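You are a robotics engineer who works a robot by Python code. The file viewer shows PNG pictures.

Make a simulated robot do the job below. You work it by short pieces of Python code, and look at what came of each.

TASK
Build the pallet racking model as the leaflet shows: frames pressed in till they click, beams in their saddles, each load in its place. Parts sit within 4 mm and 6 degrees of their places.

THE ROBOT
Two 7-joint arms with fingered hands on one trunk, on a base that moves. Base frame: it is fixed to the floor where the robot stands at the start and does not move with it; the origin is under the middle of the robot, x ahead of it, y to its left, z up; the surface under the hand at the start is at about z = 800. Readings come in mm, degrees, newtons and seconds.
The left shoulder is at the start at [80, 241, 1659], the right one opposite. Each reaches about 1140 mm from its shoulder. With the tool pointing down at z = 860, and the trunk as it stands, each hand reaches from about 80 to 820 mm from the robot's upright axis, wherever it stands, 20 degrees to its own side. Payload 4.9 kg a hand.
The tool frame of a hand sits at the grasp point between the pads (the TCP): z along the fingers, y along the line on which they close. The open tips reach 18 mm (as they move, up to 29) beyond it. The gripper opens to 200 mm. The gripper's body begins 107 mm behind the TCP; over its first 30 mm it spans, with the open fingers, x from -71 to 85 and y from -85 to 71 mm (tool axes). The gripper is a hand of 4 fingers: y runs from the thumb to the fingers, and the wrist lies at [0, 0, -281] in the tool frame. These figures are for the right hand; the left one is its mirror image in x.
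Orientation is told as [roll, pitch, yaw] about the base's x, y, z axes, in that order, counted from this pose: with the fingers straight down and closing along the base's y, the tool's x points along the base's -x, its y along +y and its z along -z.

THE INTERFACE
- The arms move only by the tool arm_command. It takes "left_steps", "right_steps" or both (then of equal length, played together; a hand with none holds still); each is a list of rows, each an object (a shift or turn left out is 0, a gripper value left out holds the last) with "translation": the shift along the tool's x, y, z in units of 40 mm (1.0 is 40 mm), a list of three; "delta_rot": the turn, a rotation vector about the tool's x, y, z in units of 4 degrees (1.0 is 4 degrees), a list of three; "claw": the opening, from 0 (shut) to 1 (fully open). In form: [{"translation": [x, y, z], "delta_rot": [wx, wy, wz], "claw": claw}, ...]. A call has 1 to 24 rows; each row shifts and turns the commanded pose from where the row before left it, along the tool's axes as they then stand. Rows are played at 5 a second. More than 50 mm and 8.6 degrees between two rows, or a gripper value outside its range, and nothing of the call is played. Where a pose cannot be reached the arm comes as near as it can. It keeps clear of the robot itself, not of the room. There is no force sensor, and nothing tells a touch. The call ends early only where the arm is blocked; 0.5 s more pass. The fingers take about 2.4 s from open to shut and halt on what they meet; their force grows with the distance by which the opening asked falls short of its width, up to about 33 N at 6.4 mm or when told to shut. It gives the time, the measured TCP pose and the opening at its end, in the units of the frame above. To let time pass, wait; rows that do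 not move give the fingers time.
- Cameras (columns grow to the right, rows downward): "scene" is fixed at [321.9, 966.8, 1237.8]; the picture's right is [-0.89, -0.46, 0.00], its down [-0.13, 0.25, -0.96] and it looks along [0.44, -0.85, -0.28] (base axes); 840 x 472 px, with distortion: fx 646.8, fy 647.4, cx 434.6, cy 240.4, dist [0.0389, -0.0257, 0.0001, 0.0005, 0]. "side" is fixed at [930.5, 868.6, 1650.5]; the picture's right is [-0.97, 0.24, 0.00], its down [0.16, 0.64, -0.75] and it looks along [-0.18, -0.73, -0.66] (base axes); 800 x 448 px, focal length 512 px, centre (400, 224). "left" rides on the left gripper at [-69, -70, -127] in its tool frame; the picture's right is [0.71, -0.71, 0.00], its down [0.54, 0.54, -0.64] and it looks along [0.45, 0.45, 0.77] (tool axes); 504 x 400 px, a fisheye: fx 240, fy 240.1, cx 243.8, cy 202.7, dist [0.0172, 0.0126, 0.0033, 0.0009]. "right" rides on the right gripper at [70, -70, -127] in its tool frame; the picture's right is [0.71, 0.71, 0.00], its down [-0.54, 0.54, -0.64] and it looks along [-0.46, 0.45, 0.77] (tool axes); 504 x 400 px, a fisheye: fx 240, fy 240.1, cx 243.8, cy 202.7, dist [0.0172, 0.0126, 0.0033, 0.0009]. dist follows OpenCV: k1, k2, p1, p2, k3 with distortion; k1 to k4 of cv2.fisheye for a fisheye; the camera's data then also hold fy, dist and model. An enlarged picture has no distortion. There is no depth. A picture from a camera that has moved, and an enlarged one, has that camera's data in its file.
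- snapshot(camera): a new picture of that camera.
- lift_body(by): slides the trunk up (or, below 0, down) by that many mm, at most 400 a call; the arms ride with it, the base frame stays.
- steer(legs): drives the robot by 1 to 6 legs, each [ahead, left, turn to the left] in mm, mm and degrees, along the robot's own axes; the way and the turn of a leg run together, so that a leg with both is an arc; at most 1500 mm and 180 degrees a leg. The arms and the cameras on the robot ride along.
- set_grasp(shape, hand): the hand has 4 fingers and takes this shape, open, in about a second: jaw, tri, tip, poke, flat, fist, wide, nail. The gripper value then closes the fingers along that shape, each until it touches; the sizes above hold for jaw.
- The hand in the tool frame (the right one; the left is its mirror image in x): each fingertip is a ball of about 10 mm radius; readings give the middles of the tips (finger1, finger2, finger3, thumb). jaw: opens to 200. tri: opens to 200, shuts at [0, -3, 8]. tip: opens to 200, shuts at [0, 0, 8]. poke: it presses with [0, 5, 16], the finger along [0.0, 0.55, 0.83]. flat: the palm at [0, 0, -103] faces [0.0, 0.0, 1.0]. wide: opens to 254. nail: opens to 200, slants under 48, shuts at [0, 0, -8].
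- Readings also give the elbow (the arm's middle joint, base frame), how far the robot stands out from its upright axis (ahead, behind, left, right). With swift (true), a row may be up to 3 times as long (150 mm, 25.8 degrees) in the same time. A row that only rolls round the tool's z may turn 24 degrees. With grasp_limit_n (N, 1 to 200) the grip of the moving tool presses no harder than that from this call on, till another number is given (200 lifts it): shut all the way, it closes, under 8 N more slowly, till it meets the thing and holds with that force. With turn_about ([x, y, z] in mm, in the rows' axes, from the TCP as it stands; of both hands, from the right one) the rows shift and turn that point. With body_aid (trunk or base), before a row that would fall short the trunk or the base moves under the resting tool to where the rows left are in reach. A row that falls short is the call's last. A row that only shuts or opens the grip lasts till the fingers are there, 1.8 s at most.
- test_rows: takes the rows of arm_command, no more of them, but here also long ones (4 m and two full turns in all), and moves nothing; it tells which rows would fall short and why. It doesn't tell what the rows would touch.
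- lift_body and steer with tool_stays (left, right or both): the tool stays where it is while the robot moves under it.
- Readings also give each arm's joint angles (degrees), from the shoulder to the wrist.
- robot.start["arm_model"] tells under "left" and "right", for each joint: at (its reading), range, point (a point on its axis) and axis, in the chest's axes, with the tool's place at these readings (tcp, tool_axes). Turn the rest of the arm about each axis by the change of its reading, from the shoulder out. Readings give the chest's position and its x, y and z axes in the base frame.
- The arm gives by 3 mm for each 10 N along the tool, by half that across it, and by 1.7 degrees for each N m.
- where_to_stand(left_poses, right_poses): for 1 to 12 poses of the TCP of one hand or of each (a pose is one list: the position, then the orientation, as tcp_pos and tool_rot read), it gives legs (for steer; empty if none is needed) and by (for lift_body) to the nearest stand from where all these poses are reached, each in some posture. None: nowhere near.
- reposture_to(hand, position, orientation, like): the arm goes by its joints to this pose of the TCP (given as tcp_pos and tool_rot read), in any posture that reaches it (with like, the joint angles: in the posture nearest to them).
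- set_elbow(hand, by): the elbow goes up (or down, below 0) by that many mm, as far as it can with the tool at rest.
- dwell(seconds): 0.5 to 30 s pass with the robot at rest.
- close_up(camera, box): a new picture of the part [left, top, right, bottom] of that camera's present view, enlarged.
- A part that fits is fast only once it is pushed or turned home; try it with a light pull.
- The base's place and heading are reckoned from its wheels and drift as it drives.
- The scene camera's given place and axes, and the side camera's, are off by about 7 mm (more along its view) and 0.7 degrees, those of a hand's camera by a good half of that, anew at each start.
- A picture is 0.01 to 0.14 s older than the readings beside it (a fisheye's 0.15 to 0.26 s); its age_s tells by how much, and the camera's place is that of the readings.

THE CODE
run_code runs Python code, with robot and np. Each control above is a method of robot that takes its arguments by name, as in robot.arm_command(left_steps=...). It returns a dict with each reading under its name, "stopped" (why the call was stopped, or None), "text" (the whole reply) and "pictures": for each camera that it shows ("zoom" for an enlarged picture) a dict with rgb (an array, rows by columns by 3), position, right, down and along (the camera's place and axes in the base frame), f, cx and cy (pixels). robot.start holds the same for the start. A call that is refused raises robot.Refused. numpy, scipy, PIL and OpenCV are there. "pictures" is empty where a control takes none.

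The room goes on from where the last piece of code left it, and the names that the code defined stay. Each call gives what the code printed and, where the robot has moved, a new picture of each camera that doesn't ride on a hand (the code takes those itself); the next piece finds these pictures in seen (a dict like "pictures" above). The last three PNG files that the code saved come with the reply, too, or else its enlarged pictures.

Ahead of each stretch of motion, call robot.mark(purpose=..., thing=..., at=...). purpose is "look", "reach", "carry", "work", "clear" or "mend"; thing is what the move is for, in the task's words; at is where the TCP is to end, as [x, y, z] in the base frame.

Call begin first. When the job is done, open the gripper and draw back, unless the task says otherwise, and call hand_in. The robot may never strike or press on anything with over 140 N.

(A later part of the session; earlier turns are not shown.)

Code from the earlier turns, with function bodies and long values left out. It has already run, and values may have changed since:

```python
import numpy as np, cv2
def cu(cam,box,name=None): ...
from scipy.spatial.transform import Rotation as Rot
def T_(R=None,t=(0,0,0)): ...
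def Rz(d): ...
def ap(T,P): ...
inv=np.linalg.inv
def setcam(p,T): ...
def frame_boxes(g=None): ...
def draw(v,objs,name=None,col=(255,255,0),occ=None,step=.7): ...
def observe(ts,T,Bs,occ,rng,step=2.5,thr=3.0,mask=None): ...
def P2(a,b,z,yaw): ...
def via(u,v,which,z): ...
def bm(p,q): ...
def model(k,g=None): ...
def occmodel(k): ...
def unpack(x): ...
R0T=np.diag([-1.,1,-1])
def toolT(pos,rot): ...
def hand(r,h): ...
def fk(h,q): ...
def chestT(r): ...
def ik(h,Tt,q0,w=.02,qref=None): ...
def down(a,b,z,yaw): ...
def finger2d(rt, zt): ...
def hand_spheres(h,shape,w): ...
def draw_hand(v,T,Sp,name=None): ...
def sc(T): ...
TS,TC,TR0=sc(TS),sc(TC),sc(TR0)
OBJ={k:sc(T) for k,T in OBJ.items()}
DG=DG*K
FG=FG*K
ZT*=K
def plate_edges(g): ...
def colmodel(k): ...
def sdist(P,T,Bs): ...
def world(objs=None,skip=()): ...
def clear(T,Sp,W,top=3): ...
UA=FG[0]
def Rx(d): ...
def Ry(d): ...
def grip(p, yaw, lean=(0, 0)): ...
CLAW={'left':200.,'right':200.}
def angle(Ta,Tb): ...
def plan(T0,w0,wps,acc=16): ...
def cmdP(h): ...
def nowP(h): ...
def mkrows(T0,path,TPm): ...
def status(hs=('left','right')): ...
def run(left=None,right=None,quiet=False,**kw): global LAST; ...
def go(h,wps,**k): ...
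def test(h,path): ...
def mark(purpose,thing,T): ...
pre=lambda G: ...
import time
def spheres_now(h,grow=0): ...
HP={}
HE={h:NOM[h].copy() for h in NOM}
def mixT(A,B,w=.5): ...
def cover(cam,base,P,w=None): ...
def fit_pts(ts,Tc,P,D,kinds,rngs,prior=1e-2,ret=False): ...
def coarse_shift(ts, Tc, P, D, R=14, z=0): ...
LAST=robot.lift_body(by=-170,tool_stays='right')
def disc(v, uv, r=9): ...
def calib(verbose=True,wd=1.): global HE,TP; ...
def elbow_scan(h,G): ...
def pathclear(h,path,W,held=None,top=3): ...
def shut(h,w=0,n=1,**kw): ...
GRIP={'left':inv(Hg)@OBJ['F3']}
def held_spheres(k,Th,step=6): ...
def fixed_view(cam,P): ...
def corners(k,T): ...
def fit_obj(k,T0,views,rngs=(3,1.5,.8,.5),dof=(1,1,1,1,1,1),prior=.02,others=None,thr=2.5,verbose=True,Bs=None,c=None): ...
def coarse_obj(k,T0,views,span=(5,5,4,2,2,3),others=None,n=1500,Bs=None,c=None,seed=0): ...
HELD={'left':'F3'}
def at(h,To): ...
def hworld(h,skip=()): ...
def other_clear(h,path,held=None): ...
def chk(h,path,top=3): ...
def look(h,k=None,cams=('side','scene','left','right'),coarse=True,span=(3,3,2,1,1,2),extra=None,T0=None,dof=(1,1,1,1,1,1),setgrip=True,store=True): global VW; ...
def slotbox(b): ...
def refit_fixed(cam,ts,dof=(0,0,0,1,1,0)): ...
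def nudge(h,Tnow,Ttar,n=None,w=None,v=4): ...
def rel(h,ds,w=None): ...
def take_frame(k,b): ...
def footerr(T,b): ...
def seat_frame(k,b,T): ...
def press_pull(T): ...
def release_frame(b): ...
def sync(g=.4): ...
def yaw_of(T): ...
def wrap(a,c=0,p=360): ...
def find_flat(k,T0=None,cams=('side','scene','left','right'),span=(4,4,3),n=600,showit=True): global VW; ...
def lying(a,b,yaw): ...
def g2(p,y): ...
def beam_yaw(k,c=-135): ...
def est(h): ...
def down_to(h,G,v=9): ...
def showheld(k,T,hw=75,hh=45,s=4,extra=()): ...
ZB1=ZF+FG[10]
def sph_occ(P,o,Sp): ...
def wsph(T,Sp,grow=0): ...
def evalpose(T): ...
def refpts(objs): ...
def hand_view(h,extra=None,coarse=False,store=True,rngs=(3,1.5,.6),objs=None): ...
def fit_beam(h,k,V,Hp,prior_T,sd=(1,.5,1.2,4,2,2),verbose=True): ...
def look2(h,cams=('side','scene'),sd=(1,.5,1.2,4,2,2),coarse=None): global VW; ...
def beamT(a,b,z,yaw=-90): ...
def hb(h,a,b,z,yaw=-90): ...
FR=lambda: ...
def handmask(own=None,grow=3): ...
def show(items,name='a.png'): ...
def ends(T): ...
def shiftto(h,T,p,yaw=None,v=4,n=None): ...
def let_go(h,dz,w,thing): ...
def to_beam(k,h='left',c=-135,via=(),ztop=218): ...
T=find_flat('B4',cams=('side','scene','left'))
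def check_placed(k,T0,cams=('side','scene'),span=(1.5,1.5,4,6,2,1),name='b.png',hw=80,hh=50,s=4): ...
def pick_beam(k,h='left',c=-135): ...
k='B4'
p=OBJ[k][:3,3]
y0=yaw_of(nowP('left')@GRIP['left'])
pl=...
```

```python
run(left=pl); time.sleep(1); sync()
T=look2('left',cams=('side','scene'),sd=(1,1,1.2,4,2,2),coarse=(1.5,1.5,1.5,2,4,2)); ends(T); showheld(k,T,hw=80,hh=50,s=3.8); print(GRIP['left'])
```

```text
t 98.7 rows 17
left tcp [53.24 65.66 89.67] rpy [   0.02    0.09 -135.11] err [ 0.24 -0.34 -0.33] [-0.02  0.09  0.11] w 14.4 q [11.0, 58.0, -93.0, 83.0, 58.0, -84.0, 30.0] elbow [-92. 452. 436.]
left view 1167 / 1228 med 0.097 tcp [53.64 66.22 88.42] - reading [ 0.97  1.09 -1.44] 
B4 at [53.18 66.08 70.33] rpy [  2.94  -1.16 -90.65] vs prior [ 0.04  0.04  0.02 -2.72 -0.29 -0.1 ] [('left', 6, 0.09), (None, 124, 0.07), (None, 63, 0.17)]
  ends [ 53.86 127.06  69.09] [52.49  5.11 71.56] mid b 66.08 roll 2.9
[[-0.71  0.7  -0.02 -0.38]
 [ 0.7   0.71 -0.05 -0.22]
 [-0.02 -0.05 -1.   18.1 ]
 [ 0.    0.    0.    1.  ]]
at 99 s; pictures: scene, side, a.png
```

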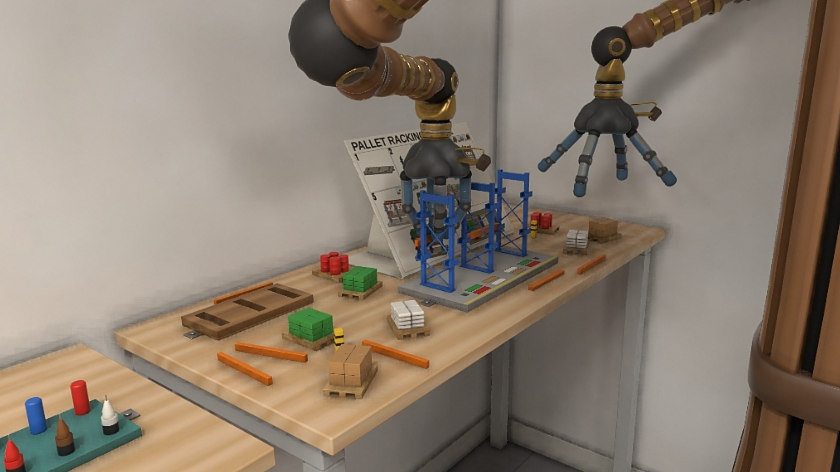

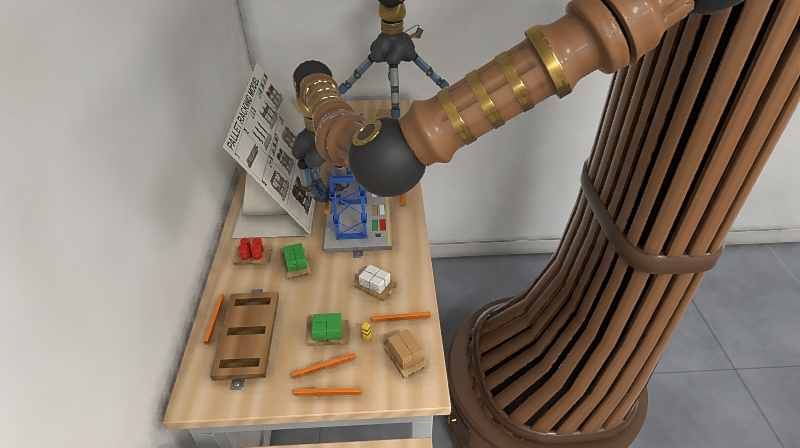

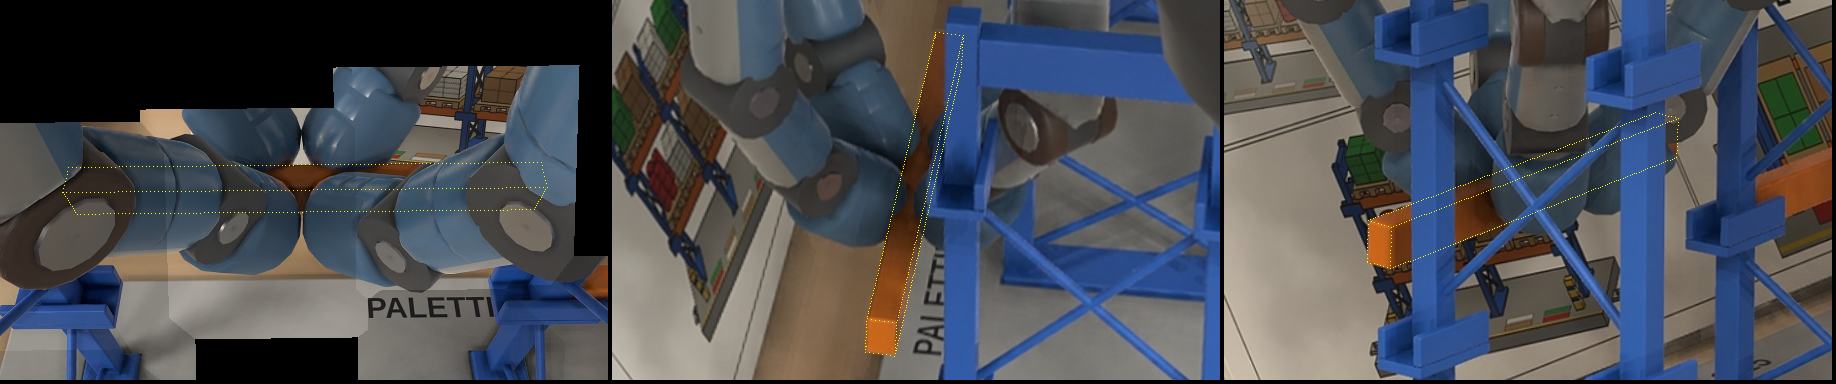

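```python
BC={(1,1):65.83,(-1,1):65.8,(1,-1):-66.0,(-1,-1):-66.33}
def roll_of(T): return Rot.from_matrix(T[:3,:3]).as_euler('xyz',degrees=True)[0]
def seat_lower(h,T,sa,sb,cams):
    k=HELD[h]; b=BC[(sa,sb)]; yw=wrap(-90,yaw_of(T),180); sd=(.4,.4,.5,1.5,.7,.7)
    pl=nudge(h,T,P2(sa*43.5,b,63.2,yw)@T_(Rx(roll_of(T)*.4)),v=7); run(**{h:pl},quiet=True); time.sleep(1)
    T=look2(h,cams=cams,sd=sd); L=ends(T)
    if abs(L[:,1].mean()-b)>.9 or L[:,2].min()<61:
        run(**{h:shiftto(h,T,(sa*42.5,b,63),yw)},quiet=True); time.sleep(1); T=look2(h,cams=cams,sd=sd); L=ends(T)
    T0=T.copy(); T0[1,3]=b+(T[1,3]-b)*.8
    run(**{h:shiftto(h,T0,(sa*UA,b,62),yw)},quiet=True); time.sleep(1)
    T=look2(h,cams=cams,sd=sd); L=ends(T)
    if np.abs(L[:,0]-sa*UA).max()>.75:
        run(**{h:shiftto(h,T,(sa*UA,T[1,3],61.3),yw)},quiet=True); time.sleep(1); T=look2(h,cams=cams,sd=sd); L=ends(T)
    d=T[2,3]-(ZB1+1.0); e=sa*UA-T[0,3]
    run(**{h:rel(h,[(e*.7-.15,0,-1.5),(-.15,0,-2.5),(-.15,0,-(d-4)/2),(-.15,0,-(d-4)/2)])}); time.sleep(1)
    T=look2(h,cams=cams,sd=(.5,.5,2,3,2,.7)); ends(T); showheld(k,T,hw=80,hh=50,s=3.8); return T
T=seat_lower('left',T,1,1,('side','scene'))
```

```text
left view 1012 / 1110 med 0.09 tcp [44.31 65.32 82.48] - reading [ 1.82  0.09 -0.55] 
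B4 at [43.21 65.51 63.82] rpy [  1.81  -0.29 -90.28] vs prior [ 0.02 -0.26 -0.58  0.29 -0.43  0.08] [('left', 4, 0.47), (None, 67, 0.14), (None, 61, 0.19)]
  ends [ 43.51 126.5   63.5 ] [42.91  4.52 64.13] mid b 65.51 roll 1.8
left view 932 / 1067 med 0.08 tcp [33.29 65.76 80.9 ] - reading [ 0.23  0.21 -1.43] 
B4 at [32.81 66.04 62.43] rpy [  1.88   0.06 -90.08] vs prior [-0.06  0.63  0.18  0.19  0.45 -0.51] [('left', 6, 0.14), (None, 66, 0.09), (None, 67, 0.13)]
  ends [ 32.89 127.03  62.5 ] [32.72  5.05 62.36] mid b 66.04 roll 1.9
t 102.0 rows 4
left tcp [32.56 66.84 72.56] rpy [  -1.88   -0.21 -134.21] err [0.35 1.59 1.15] [-0.17  0.2   0.1 ] w 13.4 q [10.0, 57.0, -94.0, 83.0, 58.0, -85.0, 31.0] elbow [-99. 448. 425.]
left view 931 / 996 med 0.072 tcp [33.37 65.77 71.37] - reading [ 0.48 -0.45 -1.44] 
B4 at [32.33 65.94 53.62] rpy [ -0.56  -0.56 -90.53] vs prior [ 0.03 -0.13  0.73 -2.36 -0.71 -0.34] [('left', 4, 0.3), (None, 81, 0.1), (None, 64, 0.09)]
  ends [ 32.9  126.93  53.03] [31.77  4.96 54.22] mid b 65.94 roll -0.6
at 102 s; pictures: scene, side, a.png
```

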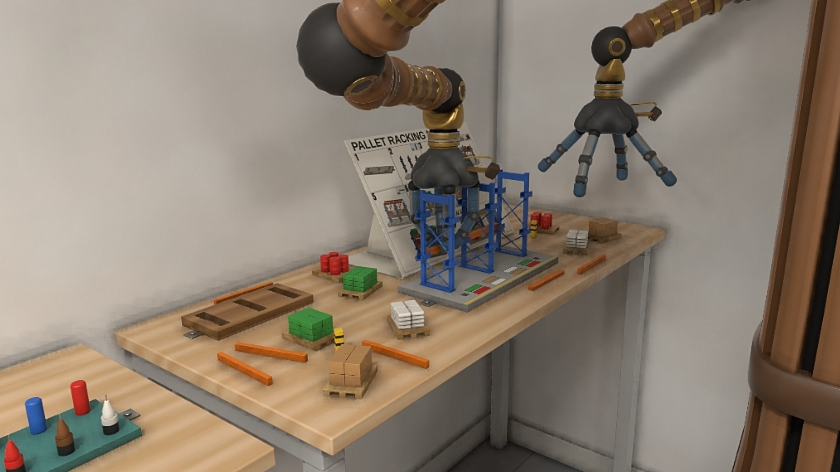

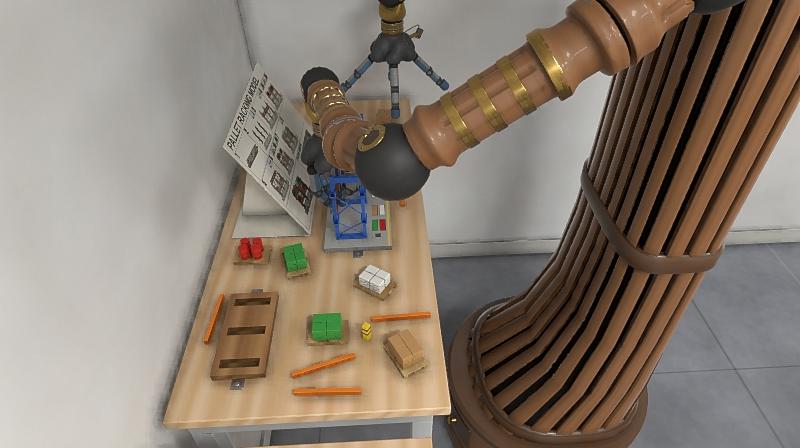

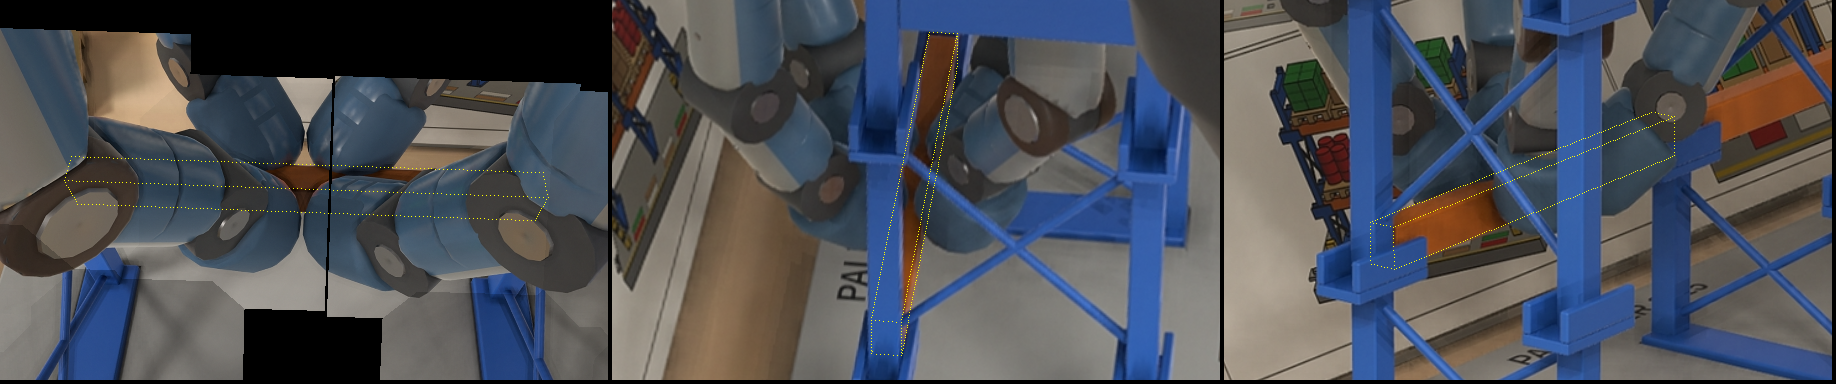

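```python
def hyaw(H): return yaw_of(H@T_(R0T))
def pick_beam(k,h='left',c=-135):
    p=OBJ[k][:3,3]; G=grip((p[0],p[1],ZT+10),beam_yaw(k,c)); E0=est(h); C0_=cmdP(h)
    pl=down_to(h,G); pl+=[(pl[-1][0],0)]*5
    run(**{h:pl},grasp_limit_n=8,quiet=True); print('w',LAST[h+'_grip_width'],LAST[h+'_fingertips'])
    Hn=cmdP(h)@inv(C0_)@E0; T=OBJ[k].copy()
    if abs(wrap(yaw_of(T)-(hyaw(Hn)+45)))>90: T=T@T_(Rz(180))
    G=inv(Hn)@T; G[2,3]=18; GRIP[h]=G; HELD[h]=k; print(G[:3,3],yaw_of(T))
mark('clear','beam',grip((UA,66,218),-135))
let_go('left',.6,30,'beam'); OBJ['B4']=P2(UA,65.83,ZB1,-90); sync()
k='B5'; pl=to_beam(k,c=-225,via=[(grip((-70,300,200),-185),38,46,60)]); run(left=pl); time.sleep(1); sync()
T=find_flat(k,cams=('side','scene','left'))
check_placed('B4',OBJ['B4'],cams=('side','scene'));
```

```text
left 20 rows [(4.6, 'F2', 2.0, 0), (4.8, 'F1', 3.0, 0), (7.4, 'B4', 1.5, 0), (16.2, 'B5', 0.5, 19)] other hand 221.2
t 107.8 rows 20
left tcp [-106.54  375.28   26.53] rpy [  0.01  -0.08 137.29] err [-0.44 -0.71  0.53] [-0.01 -0.08  0.29] w 38.1 q [54.0, 70.0, -132.0, 118.0, 50.0, -67.0, -52.0] elbow [-203.  736.  497.]
left view 194 / 196 med 0.129 tcp [-104.52  372.05   23.35] - reading [ 2.24 -3.87 -3.05] BAD
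B5 at [-105.99  375.81  -13.77] rpy [   0.      0.   -177.61] moved [-0.07 -0.18 -0.26] [(52, 0.12), (116, 0.12), (24, 0.18)]
  shift [ 0.11 -0.18  0.  ] -0.19
B4 at [32.11 66.13 52.49] rpy [  0.54  -0.05 -90.07] moved [ 0.1  -1.12 -0.26 -0.15  2.4  -0.21] [(122, 0.09), (76, 0.11)]
at 108 s; pictures: scene, side, a.png, b.png
```

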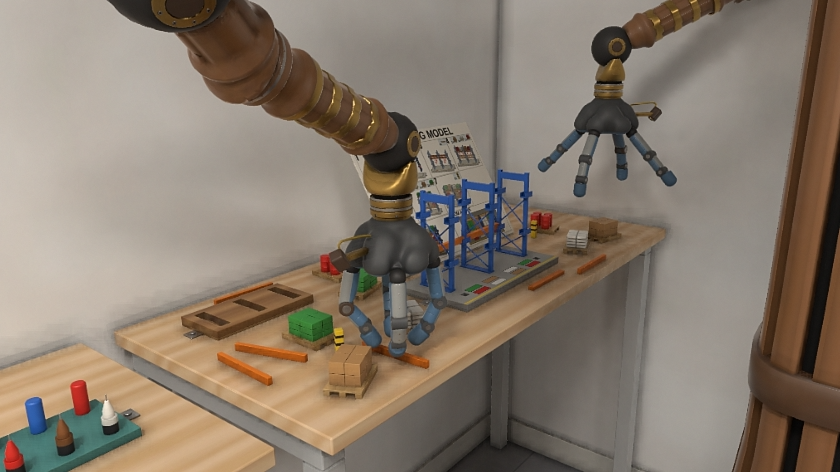

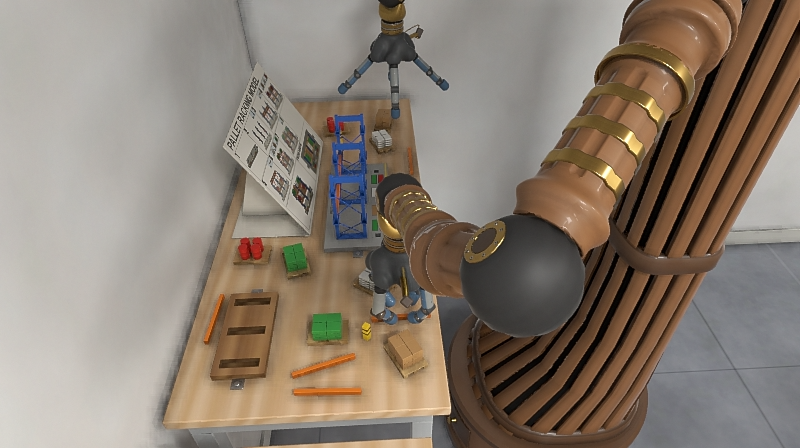

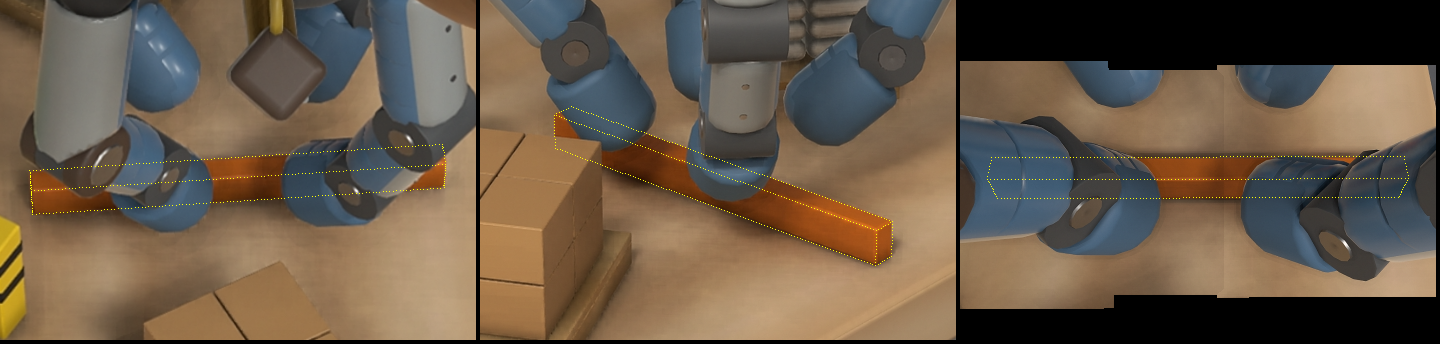

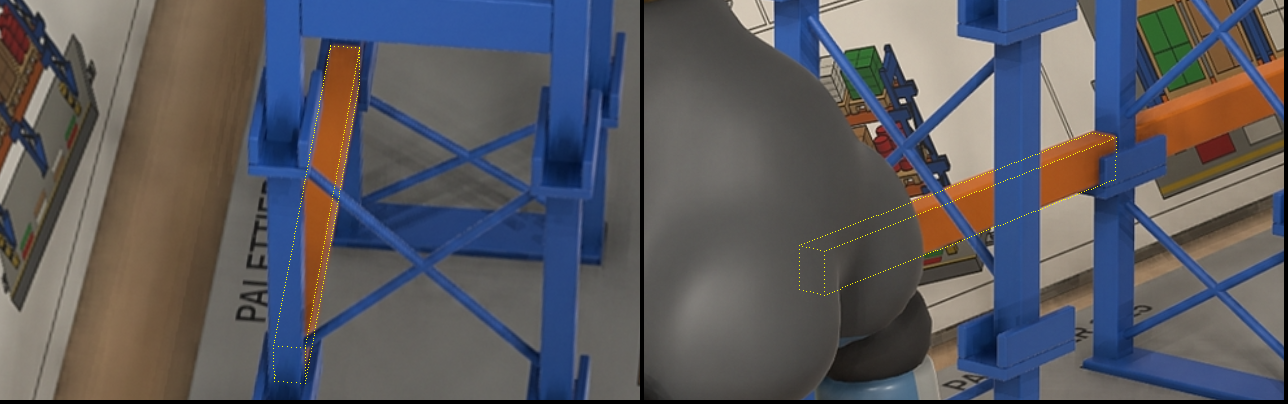

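```python
ZB1=52.3; ZB2=ZB1+FG[12]; ZL1=ZB1+DG[2]; ZL2=ZB2+DG[2]
pick_beam(k,c=-225)
mark('carry','beam',hb('left',-UA,-66,ZB1+1))
p=OBJ[k][:3,3]; y0=yaw_of(nowP('left')@GRIP['left']); y0=wrap(y0,-135)
pl=go('left',[(hb('left',p[0],p[1],2,y0),None,8,4),(hb('left',p[0],p[1]-5,75,y0),None,40,30),(hb('left',-135,120,100,-100),None,46,60),(hb('left',-125,-66.3,102),None,46,30),(hb('left',-54,-66.3,102),None,30,14),(hb('left',-53,-66.3,72),None,20,0)])
chk('left',pl,6)
run(left=pl); time.sleep(1); sync()
T=look2('left',cams=('side','scene','right'),sd=(1,1,1.2,4,2,2),coarse=(1.5,1.5,1.5,2,4,2)); ends(T); showheld(k,T,hw=80,hh=50,s=5); print(GRIP['left'])
```

```text
w 17.5 [[-16.1, -1.7, 6.5], [-0.7, 16.6, 7.0], [17.6, 1.0, 6.5], [-0.3, -17.1, 7.0]]
[ 0.  0. 18.] -177.61236661107986
left 23 rows [(6.8, 'F2', 0.0, 22), (6.9, 'table', 2.5, 0), (7.0, 'F3', 1.0, 22), (7.2, 'held-table', 0), (13.0, 'held-F2', 22), (13.0, 'held-F3', 22)] other hand 69.2
t 115.2 rows 23
left tcp [-51.65 -67.19  90.4 ] rpy [  -0.28   -0.01 -135.01] err [ 1.35 -0.89  0.4 ] [ 0.28 -0.01  0.01] w 17.0 q [-7.0, 47.0, -77.0, 81.0, 46.0, -93.0, 37.0] elbow [-141.  340.  377.]
left view 950 / 969 med 0.075 tcp [-51.61 -67.01  89.16] - reading [ 0.27  0.31 -1.38] 
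right view 609 / 645 med 0.088 tcp [-121.05 -306.39  146.33] - reading [ 0.63  0.8  -1.23] 
B5 at [-53.35 -65.33  71.9 ] rpy [ -3.03   0.35 -89.91] vs prior [-0.28  0.13 -0.11 -0.76 -0.17 -0.1 ] [('left', 24, 0.11), (None, 141, 0.08), (None, 90, 0.12), ('right', 74, 0.14)]
  ends [-53.45  -4.34  72.28] [ -53.25 -126.32   71.53] mid b -65.33 roll -3.0
[[-0.71  0.71  0.03 -0.01]
 [ 0.71  0.7   0.04 -2.33]
 [ 0.    0.05 -1.   17.27]
 [ 0.    0.    0.    1.  ]]
at 115 s; pictures: scene, side, a.png
```

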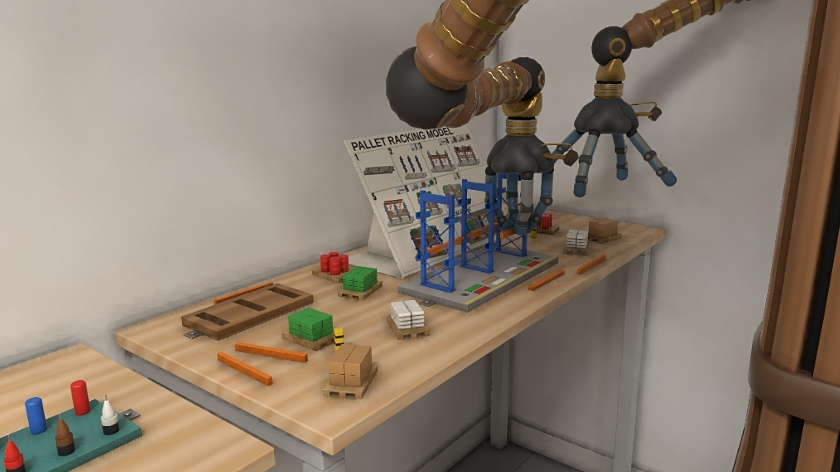

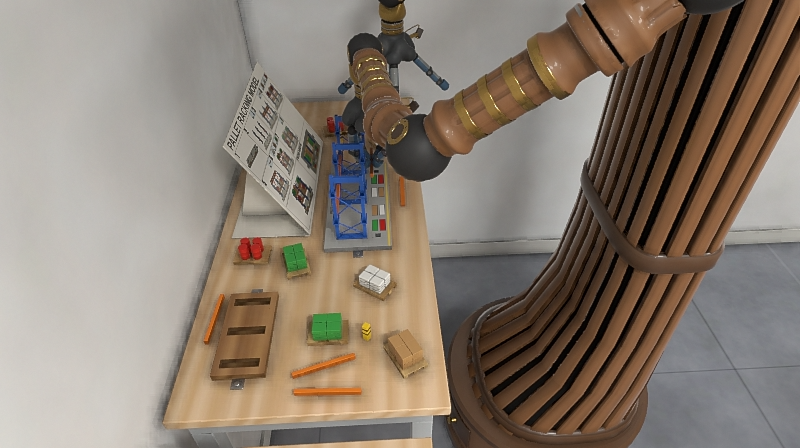

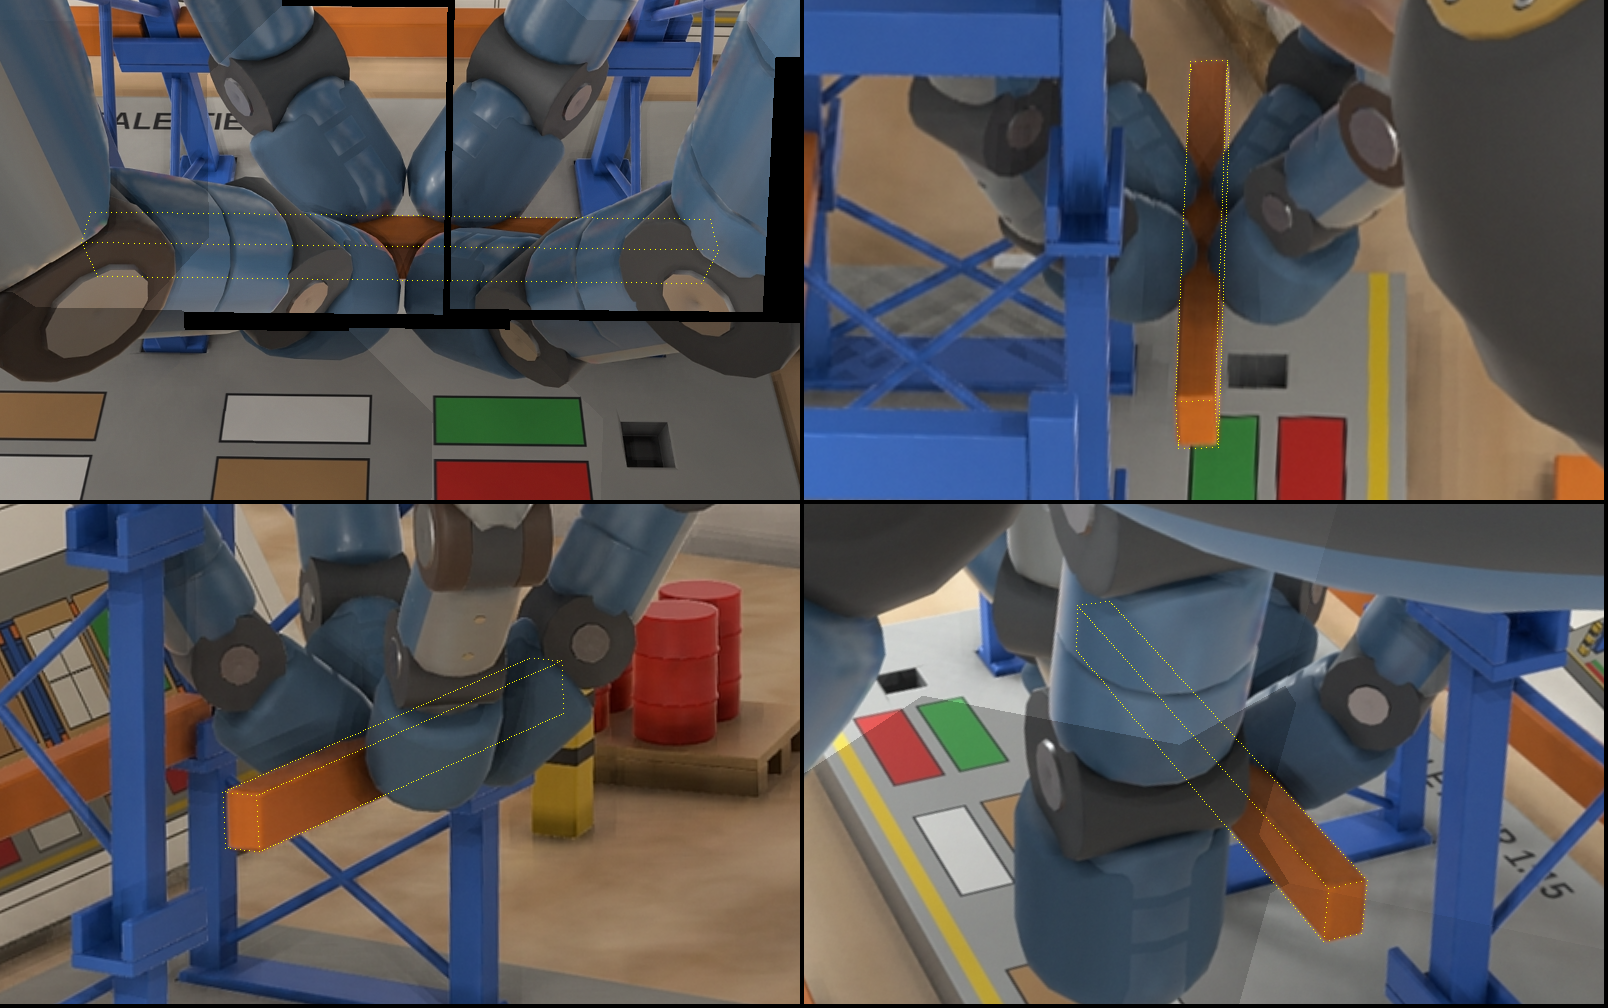

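```python
DG[0]=60.5
T=fit_beam('left',k,list(VW.values()),HP['left'],GRIP['left']); GRIP['left']=inv(HP['left'])@T; OBJ[k]=T; ends(T)
T=seat_lower('left',T,-1,-1,('side','scene','right'))
```

```text
B5 at [-53.35 -65.78  71.89] rpy [ -3.04   0.35 -89.9 ] vs prior [ 0.45  0.   -0.01 -0.    0.    0.  ] [('left', 24, 0.12), (None, 142, 0.09), (None, 95, 0.11), ('right', 74, 0.13)]
  ends [-53.45  -5.28  72.26] [ -53.25 -126.28   71.52] mid b -65.78 roll -3.0
left view 950 / 974 med 0.08 tcp [-43.18 -67.41  79.5 ] - reading [ 1.12  0.12 -1.38] 
right view 612 / 641 med 0.091 tcp [-120.61 -306.16  146.06] - reading [ 1.06  1.06 -1.46] 
B5 at [-43.94 -66.14  62.23] rpy [  0.47   0.75 -89.82] vs prior [-0.06  0.15  0.07  1.55  0.93  0.14] [('left', 24, 0.23), (None, 148, 0.12), (None, 95, 0.12), ('right', 90, 0.07)]
  ends [-44.13  -5.64  63.02] [ -43.74 -126.63   61.44] mid b -66.14 roll 0.5
left view 990 / 1025 med 0.083 tcp [-33.5  -67.34  79.21] - reading [-1.88 -0.28 -1.65] 
right view 603 / 631 med 0.088 tcp [-120.64 -306.26  146.22] - reading [ 0.94  0.96 -1.29] 
B5 at [-33.27 -66.03  61.91] rpy [  1.39   1.5  -90.48] vs prior [ 0.08  0.83 -0.06  0.93  0.7  -0.7 ] [('left', 27, 0.2), (None, 73, 0.39), (None, 68, 0.22), ('right', 71, 0.13)]
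  ends [-32.76  -5.55  63.49] [ -33.78 -126.5    60.32] mid b -66.03 roll 1.4
left view 976 / 1001 med 0.084 tcp [-31.07 -67.12  79.5 ] - reading [ 0.14  0.06 -1.18] 
right view 603 / 630 med 0.089 tcp [-120.72 -306.17  146.28] - reading [ 0.96  1.01 -1.24] 
B5 at [-30.87 -65.83  61.59] rpy [  0.99   0.72 -90.13] vs prior [-0.09  0.02 -0.6  -0.43 -0.7   0.37] [('left', 27, 0.31), (None, 38, 0.12), (None, 68, 0.17), ('right', 68, 0.05)]
  ends [-30.73  -5.34  62.36] [ -31.01 -126.33   60.83] mid b -65.83 roll 1.0
t 118.7 rows 4
left tcp [-32.11 -66.06  71.7 ] rpy [   1.62    0.99 -135.01] err [ 0.6   1.24 -0.72] [-0.17 -0.05  0.2 ] w 17.5 q [-7.0, 48.0, -78.0, 78.0, 44.0, -90.0, 35.0] elbow [-145.  339.  380.]
left view 925 / 959 med 0.073 tcp [-31.59 -66.92  72.34] - reading [ 0.38 -0.68 -0.35] 
right view 593 / 624 med 0.089 tcp [-120.72 -306.13  146.3 ] - reading [ 0.86  1.08 -1.17] 
B5 at [-31.27 -65.69  53.36] rpy [  0.17   0.22 -89.78] vs prior [ 0.    0.25 -1.08 -0.78 -0.54  0.34] [('left', 27, 0.08), (None, 44, 0.2), (None, 65, 0.24), ('right', 59, 0.05)]
  ends [-31.5   -5.19  53.59] [ -31.03 -126.19   53.12] mid b -65.69 roll 0.2
at 119 s; pictures: scene, side, a.png
```

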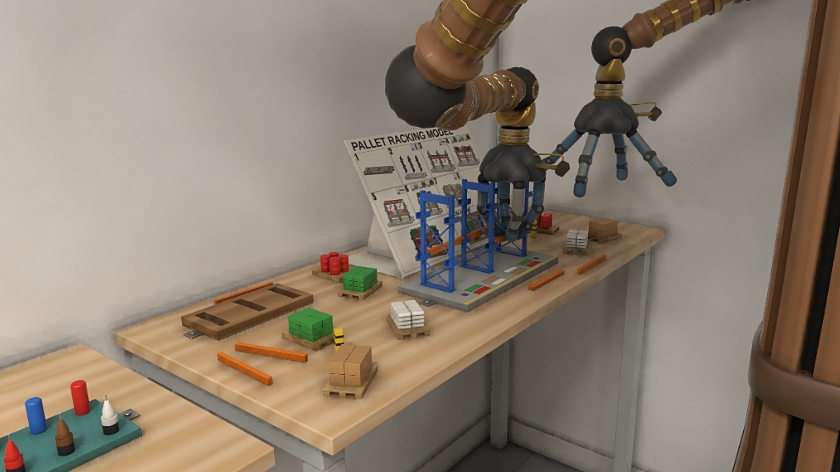

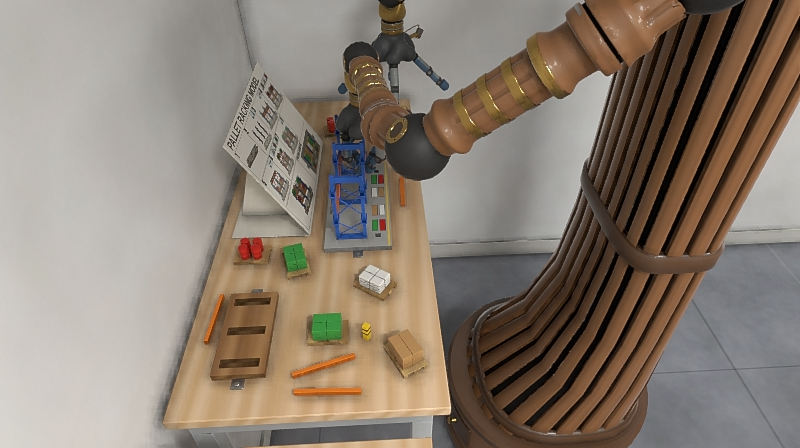

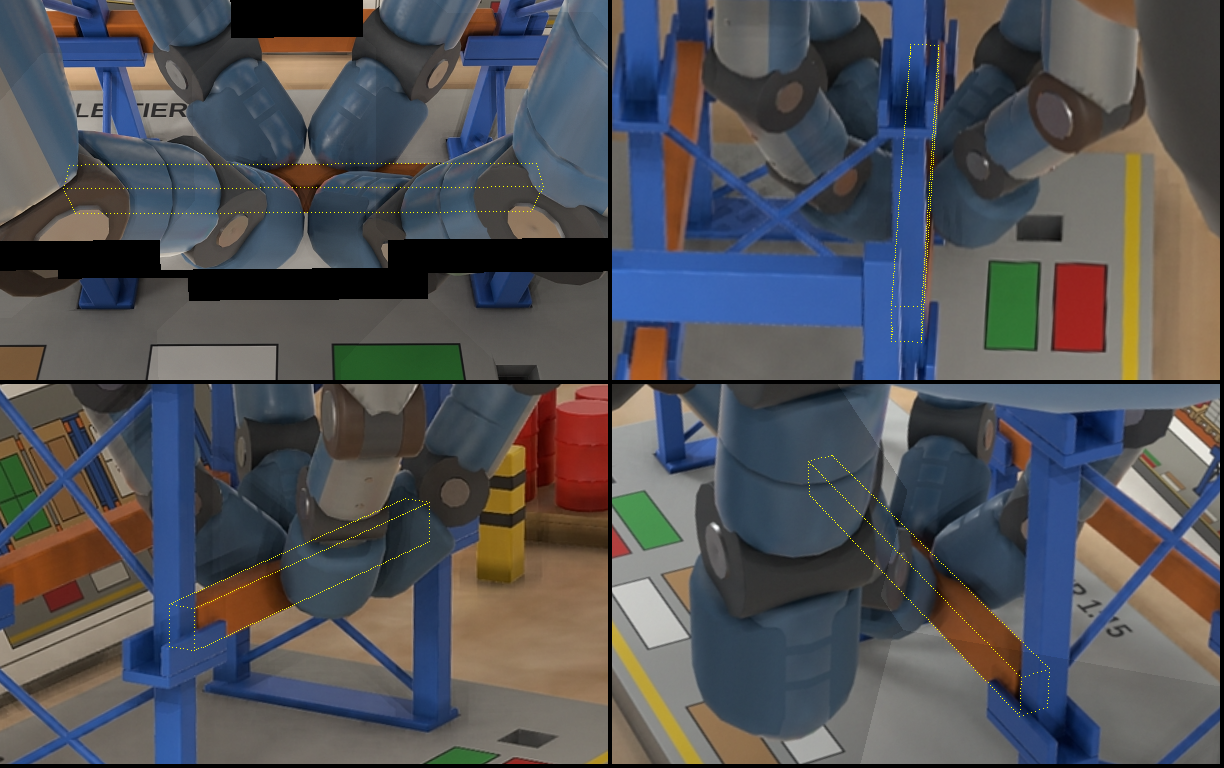

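```python
mark('clear','beam',grip((-UA,-66,218),-135))
let_go('left',.6,30,'beam'); OBJ['B5']=P2(-UA,-66.3,ZB1,-90); sync()
k='B2'; pl=to_beam(k,c=-225,via=[(grip((-10,330,205),-185),38,46,80)]); run(left=pl); time.sleep(1); sync()
T=find_flat(k,cams=('side','scene','left'))
check_placed('B5',OBJ['B5'],cams=('side','scene','right'),s=3.8);
```

```text
left 22 rows [(4.1, 'G2', 1.0, 21), (4.2, 'F3', 1.0, 0), (5.3, 'F2', 0.0, 0), (7.7, 'B5', 3.5, 0)] other hand 73.5
t 125.0 rows 22
left tcp [ 44.07 482.57  25.42] rpy [  0.21   0.22 152.79] err [-2.18 -0.35 -0.58] [-0.21  0.22 -0.14] w 39.1 q [61.0, 63.0, -114.0, 97.0, 59.0, -71.0, -70.0] elbow [-249.  742.  455.]
B2 at [ 46.73 482.97 -13.77] rpy [   0.     0.  -162.4] moved [ 0.91 -0.13 -0.54] [(12, 0.15), (112, 0.12), (15, 0.13)]
  shift [0.47 0.06 0.  ] -0.04
right view 698 / 728 med 0.099 tcp [-120.61 -306.    146.2 ] - reading [ 0.94  0.86 -1.4 ] 
B5 at [-33.01 -66.49  52.73] rpy [  2.9   -0.01 -89.82] moved [-0.47 -0.07  0.31  0.07 -1.8   0.32] [(119, 0.09), (167, 0.06), (87, 0.29)]
at 125 s; pictures: scene, side, a.png, b.png
```

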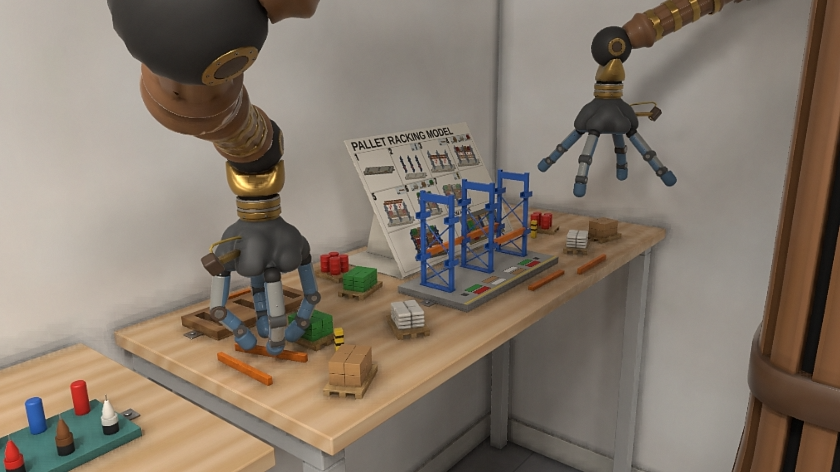

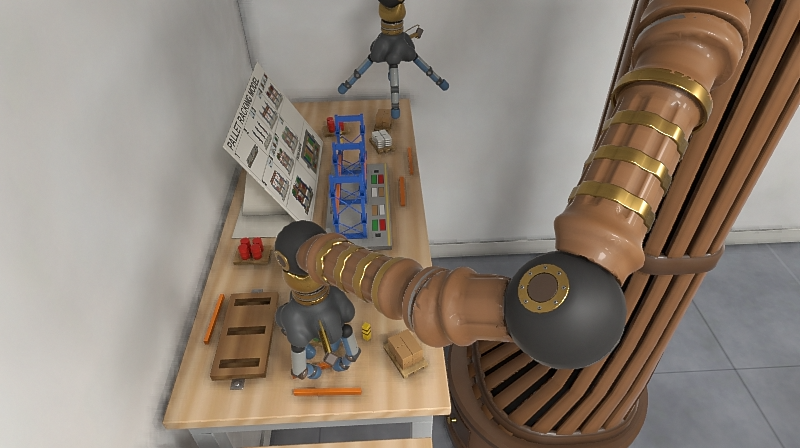

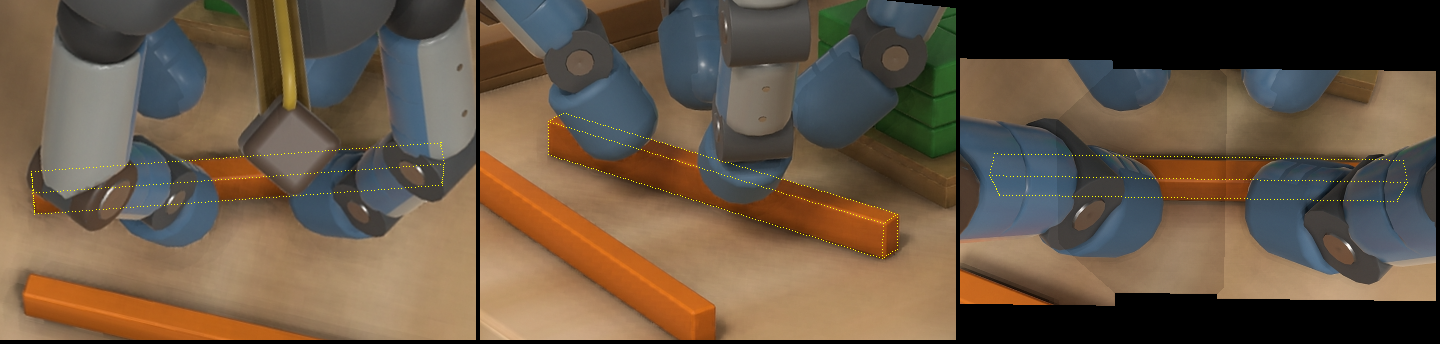

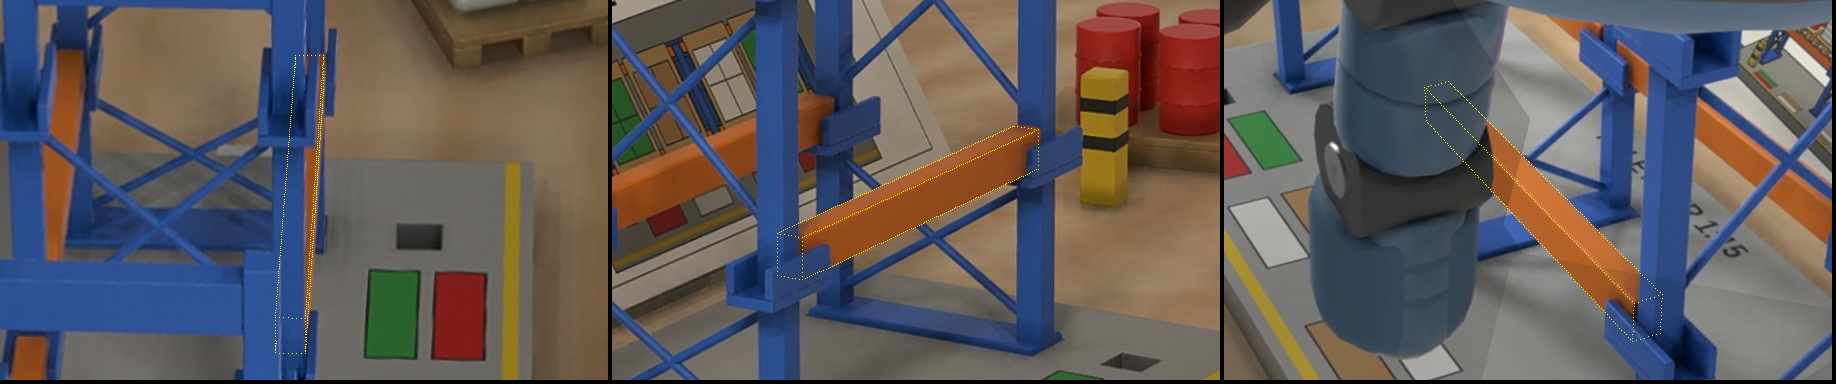

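```python
p=OBJ[k][:3,3]; y=beam_yaw(k,-225)
for w in(38,30,26,16):
    for s_ in(0,2,4):
        q=p+Rz(yaw_of(OBJ[k]))@[-s_,0,0]; print(w,s_,clear(grip((q[0],q[1],ZT+10),y),hand_spheres('left','jaw',w),world(skip=('table',)),3))
print(finger2d(29,8),finger2d(39.5,8))
```

```text
38 0 [(-4.7, 'G2', 1.0), (4.7, 'B1', 3.5), (6.4, 'B2', 2.5)]
38 2 [(-4.3, 'G2', 1.0), (4.2, 'B1', 3.5), (6.4, 'B2', 0.5)]
38 4 [(-3.8, 'G2', 1.0), (3.8, 'B1', 3.5), (6.4, 'B2', 2.5)]
30 0 [(-2.3, 'G2', 1.0), (3.6, 'B2', 2.5), (7.2, 'B1', 3.0)]
30 2 [(-1.8, 'G2', 1.0), (3.6, 'B2', 0.5), (6.7, 'B1', 3.0)]
30 4 [(-1.2, 'G2', 1.0), (3.6, 'B2', 2.5), (6.3, 'B1', 3.0)]
26 0 [(-0.9, 'G2', 1.0), (2.2, 'B2', 2.5), (8.4, 'B1', 3.0)]
26 2 [(-0.3, 'G2', 1.0), (2.2, 'B2', 2.5), (7.9, 'B1', 3.0)]
26 4 [(0.2, 'G2', 1.0), (2.2, 'B2', 2.5), (7.5, 'B1', 3.0)]
16 0 [(-1.4, 'B2', 1.5), (3.1, 'G2', 1.0), (12.0, 'B1', 3.0)]
16 2 [(-1.4, 'B2', 0.5), (3.6, 'G2', 1.0), (11.5, 'B1', 3.0)]
16 4 [(-1.4, 'B2', 2.5), (4.1, 'G2', 1.0), (10.9, 'B1', 3.0)]
[[  56.5  -105.  ]
 [  66.38  -43.79]
 [  47.46   -7.65]
 [  29.      8.  ]] [[  56.5  -105.  ]
 [  73.98  -45.51]
 [  57.48   -8.2 ]
 [  39.5     8.  ]]
at 125 s; pictures: none, as the robot has not moved
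```

```python
k='B1'; p=OBJ[k][:3,3]; y=beam_yaw(k,-225); print(y,clear(grip((p[0],p[1],ZT+10),y),hand_spheres('left','jaw',34),world(skip=('table',)),3))
mark('reach','beam',grip((p[0],p[1],ZT+10),y))
pl=go('left',[(grip((p[0],p[1],18),y),34,35,0)]); chk('left',pl); run(left=pl); time.sleep(1); sync()
T=find_flat(k,cams=('side','scene','left'))
```

```text
-227.1338788005434 [(5.0, 'B1', 2.5), (6.7, 'B2', 0.0), (52.2, 'table2', 2.0)]
left 5 rows [(9.7, 'G2', 1.0, 0), (10.0, 'B2', 1.5, 1), (10.1, 'B1', 2.5, 2)] other hand 623.1
t 126.5 rows 5
left tcp [ 34.6  538.69  26.5 ] rpy [  0.11   0.02 133.09] err [-1.47  0.36  0.5 ] [-0.11  0.02 -0.22] w 34.3 q [64.0, 68.0, -118.0, 97.0, 62.0, -67.0, -93.0] elbow [-261.  771.  485.]
B1 at [ 35.62 538.2  -13.77] rpy [  0.     0.   177.73] moved [-0.06 -0.31 -0.02] [(40, 0.14), (102, 0.14), (8, 0.27)]
  shift [-0.45 -0.12  0.  ] -0.13
at 126 s; pictures: scene, side, a.png
```

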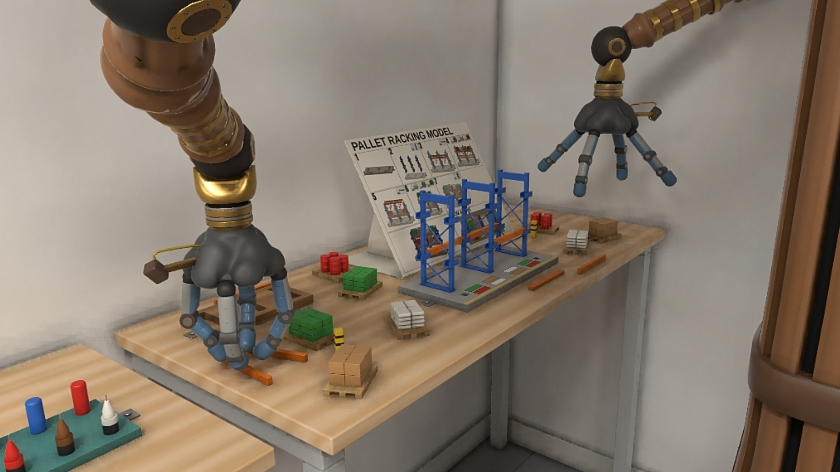

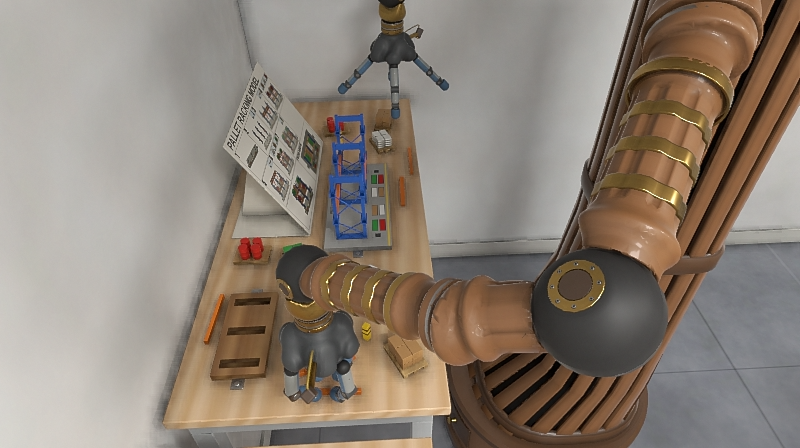

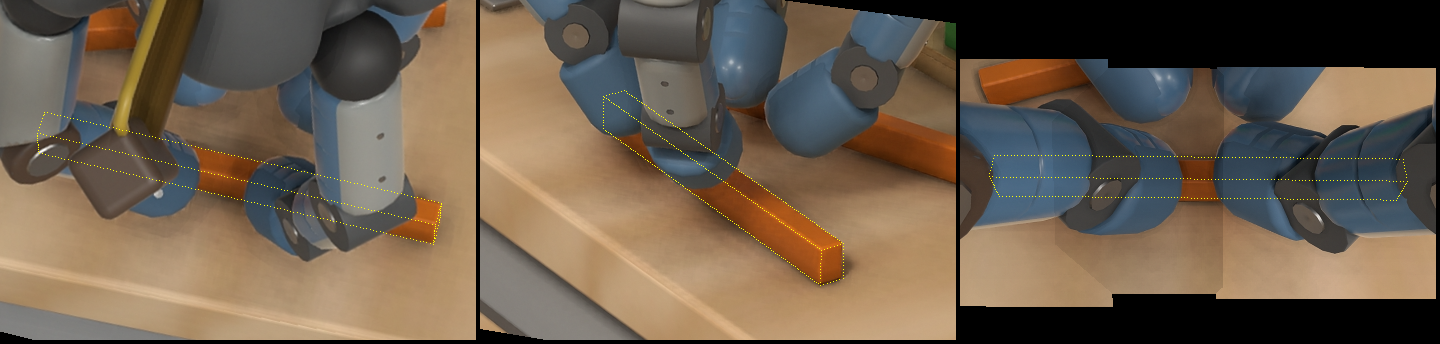

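```python
print(LAST['left_fingertips'],[round(w,1) for T_i,w in pl])
z=cu('left',[160,110,320,270]); z=setcam(z,est('left')@HE['left']); Sp=spheres_now('left'); draw_hand(z,est('left'),Sp[Sp[:,4]<3.9],'a.png')
z=setcam(cu('scene',[170,290,300,390]),TC); draw_hand(z,est('left'),Sp[Sp[:,4]<3.9],'b.png');
```

```text
[[-23.4, 0.7, 6.9], [-0.4, 24.5, 6.8], [24.6, -0.2, 5.3], [-0.3, -24.7, 7.2]] [np.float64(37.6), np.float64(36.6), np.float64(35.3), np.float64(34.4), np.float64(34.0)]
at 126 s; pictures: a.png, b.png
```

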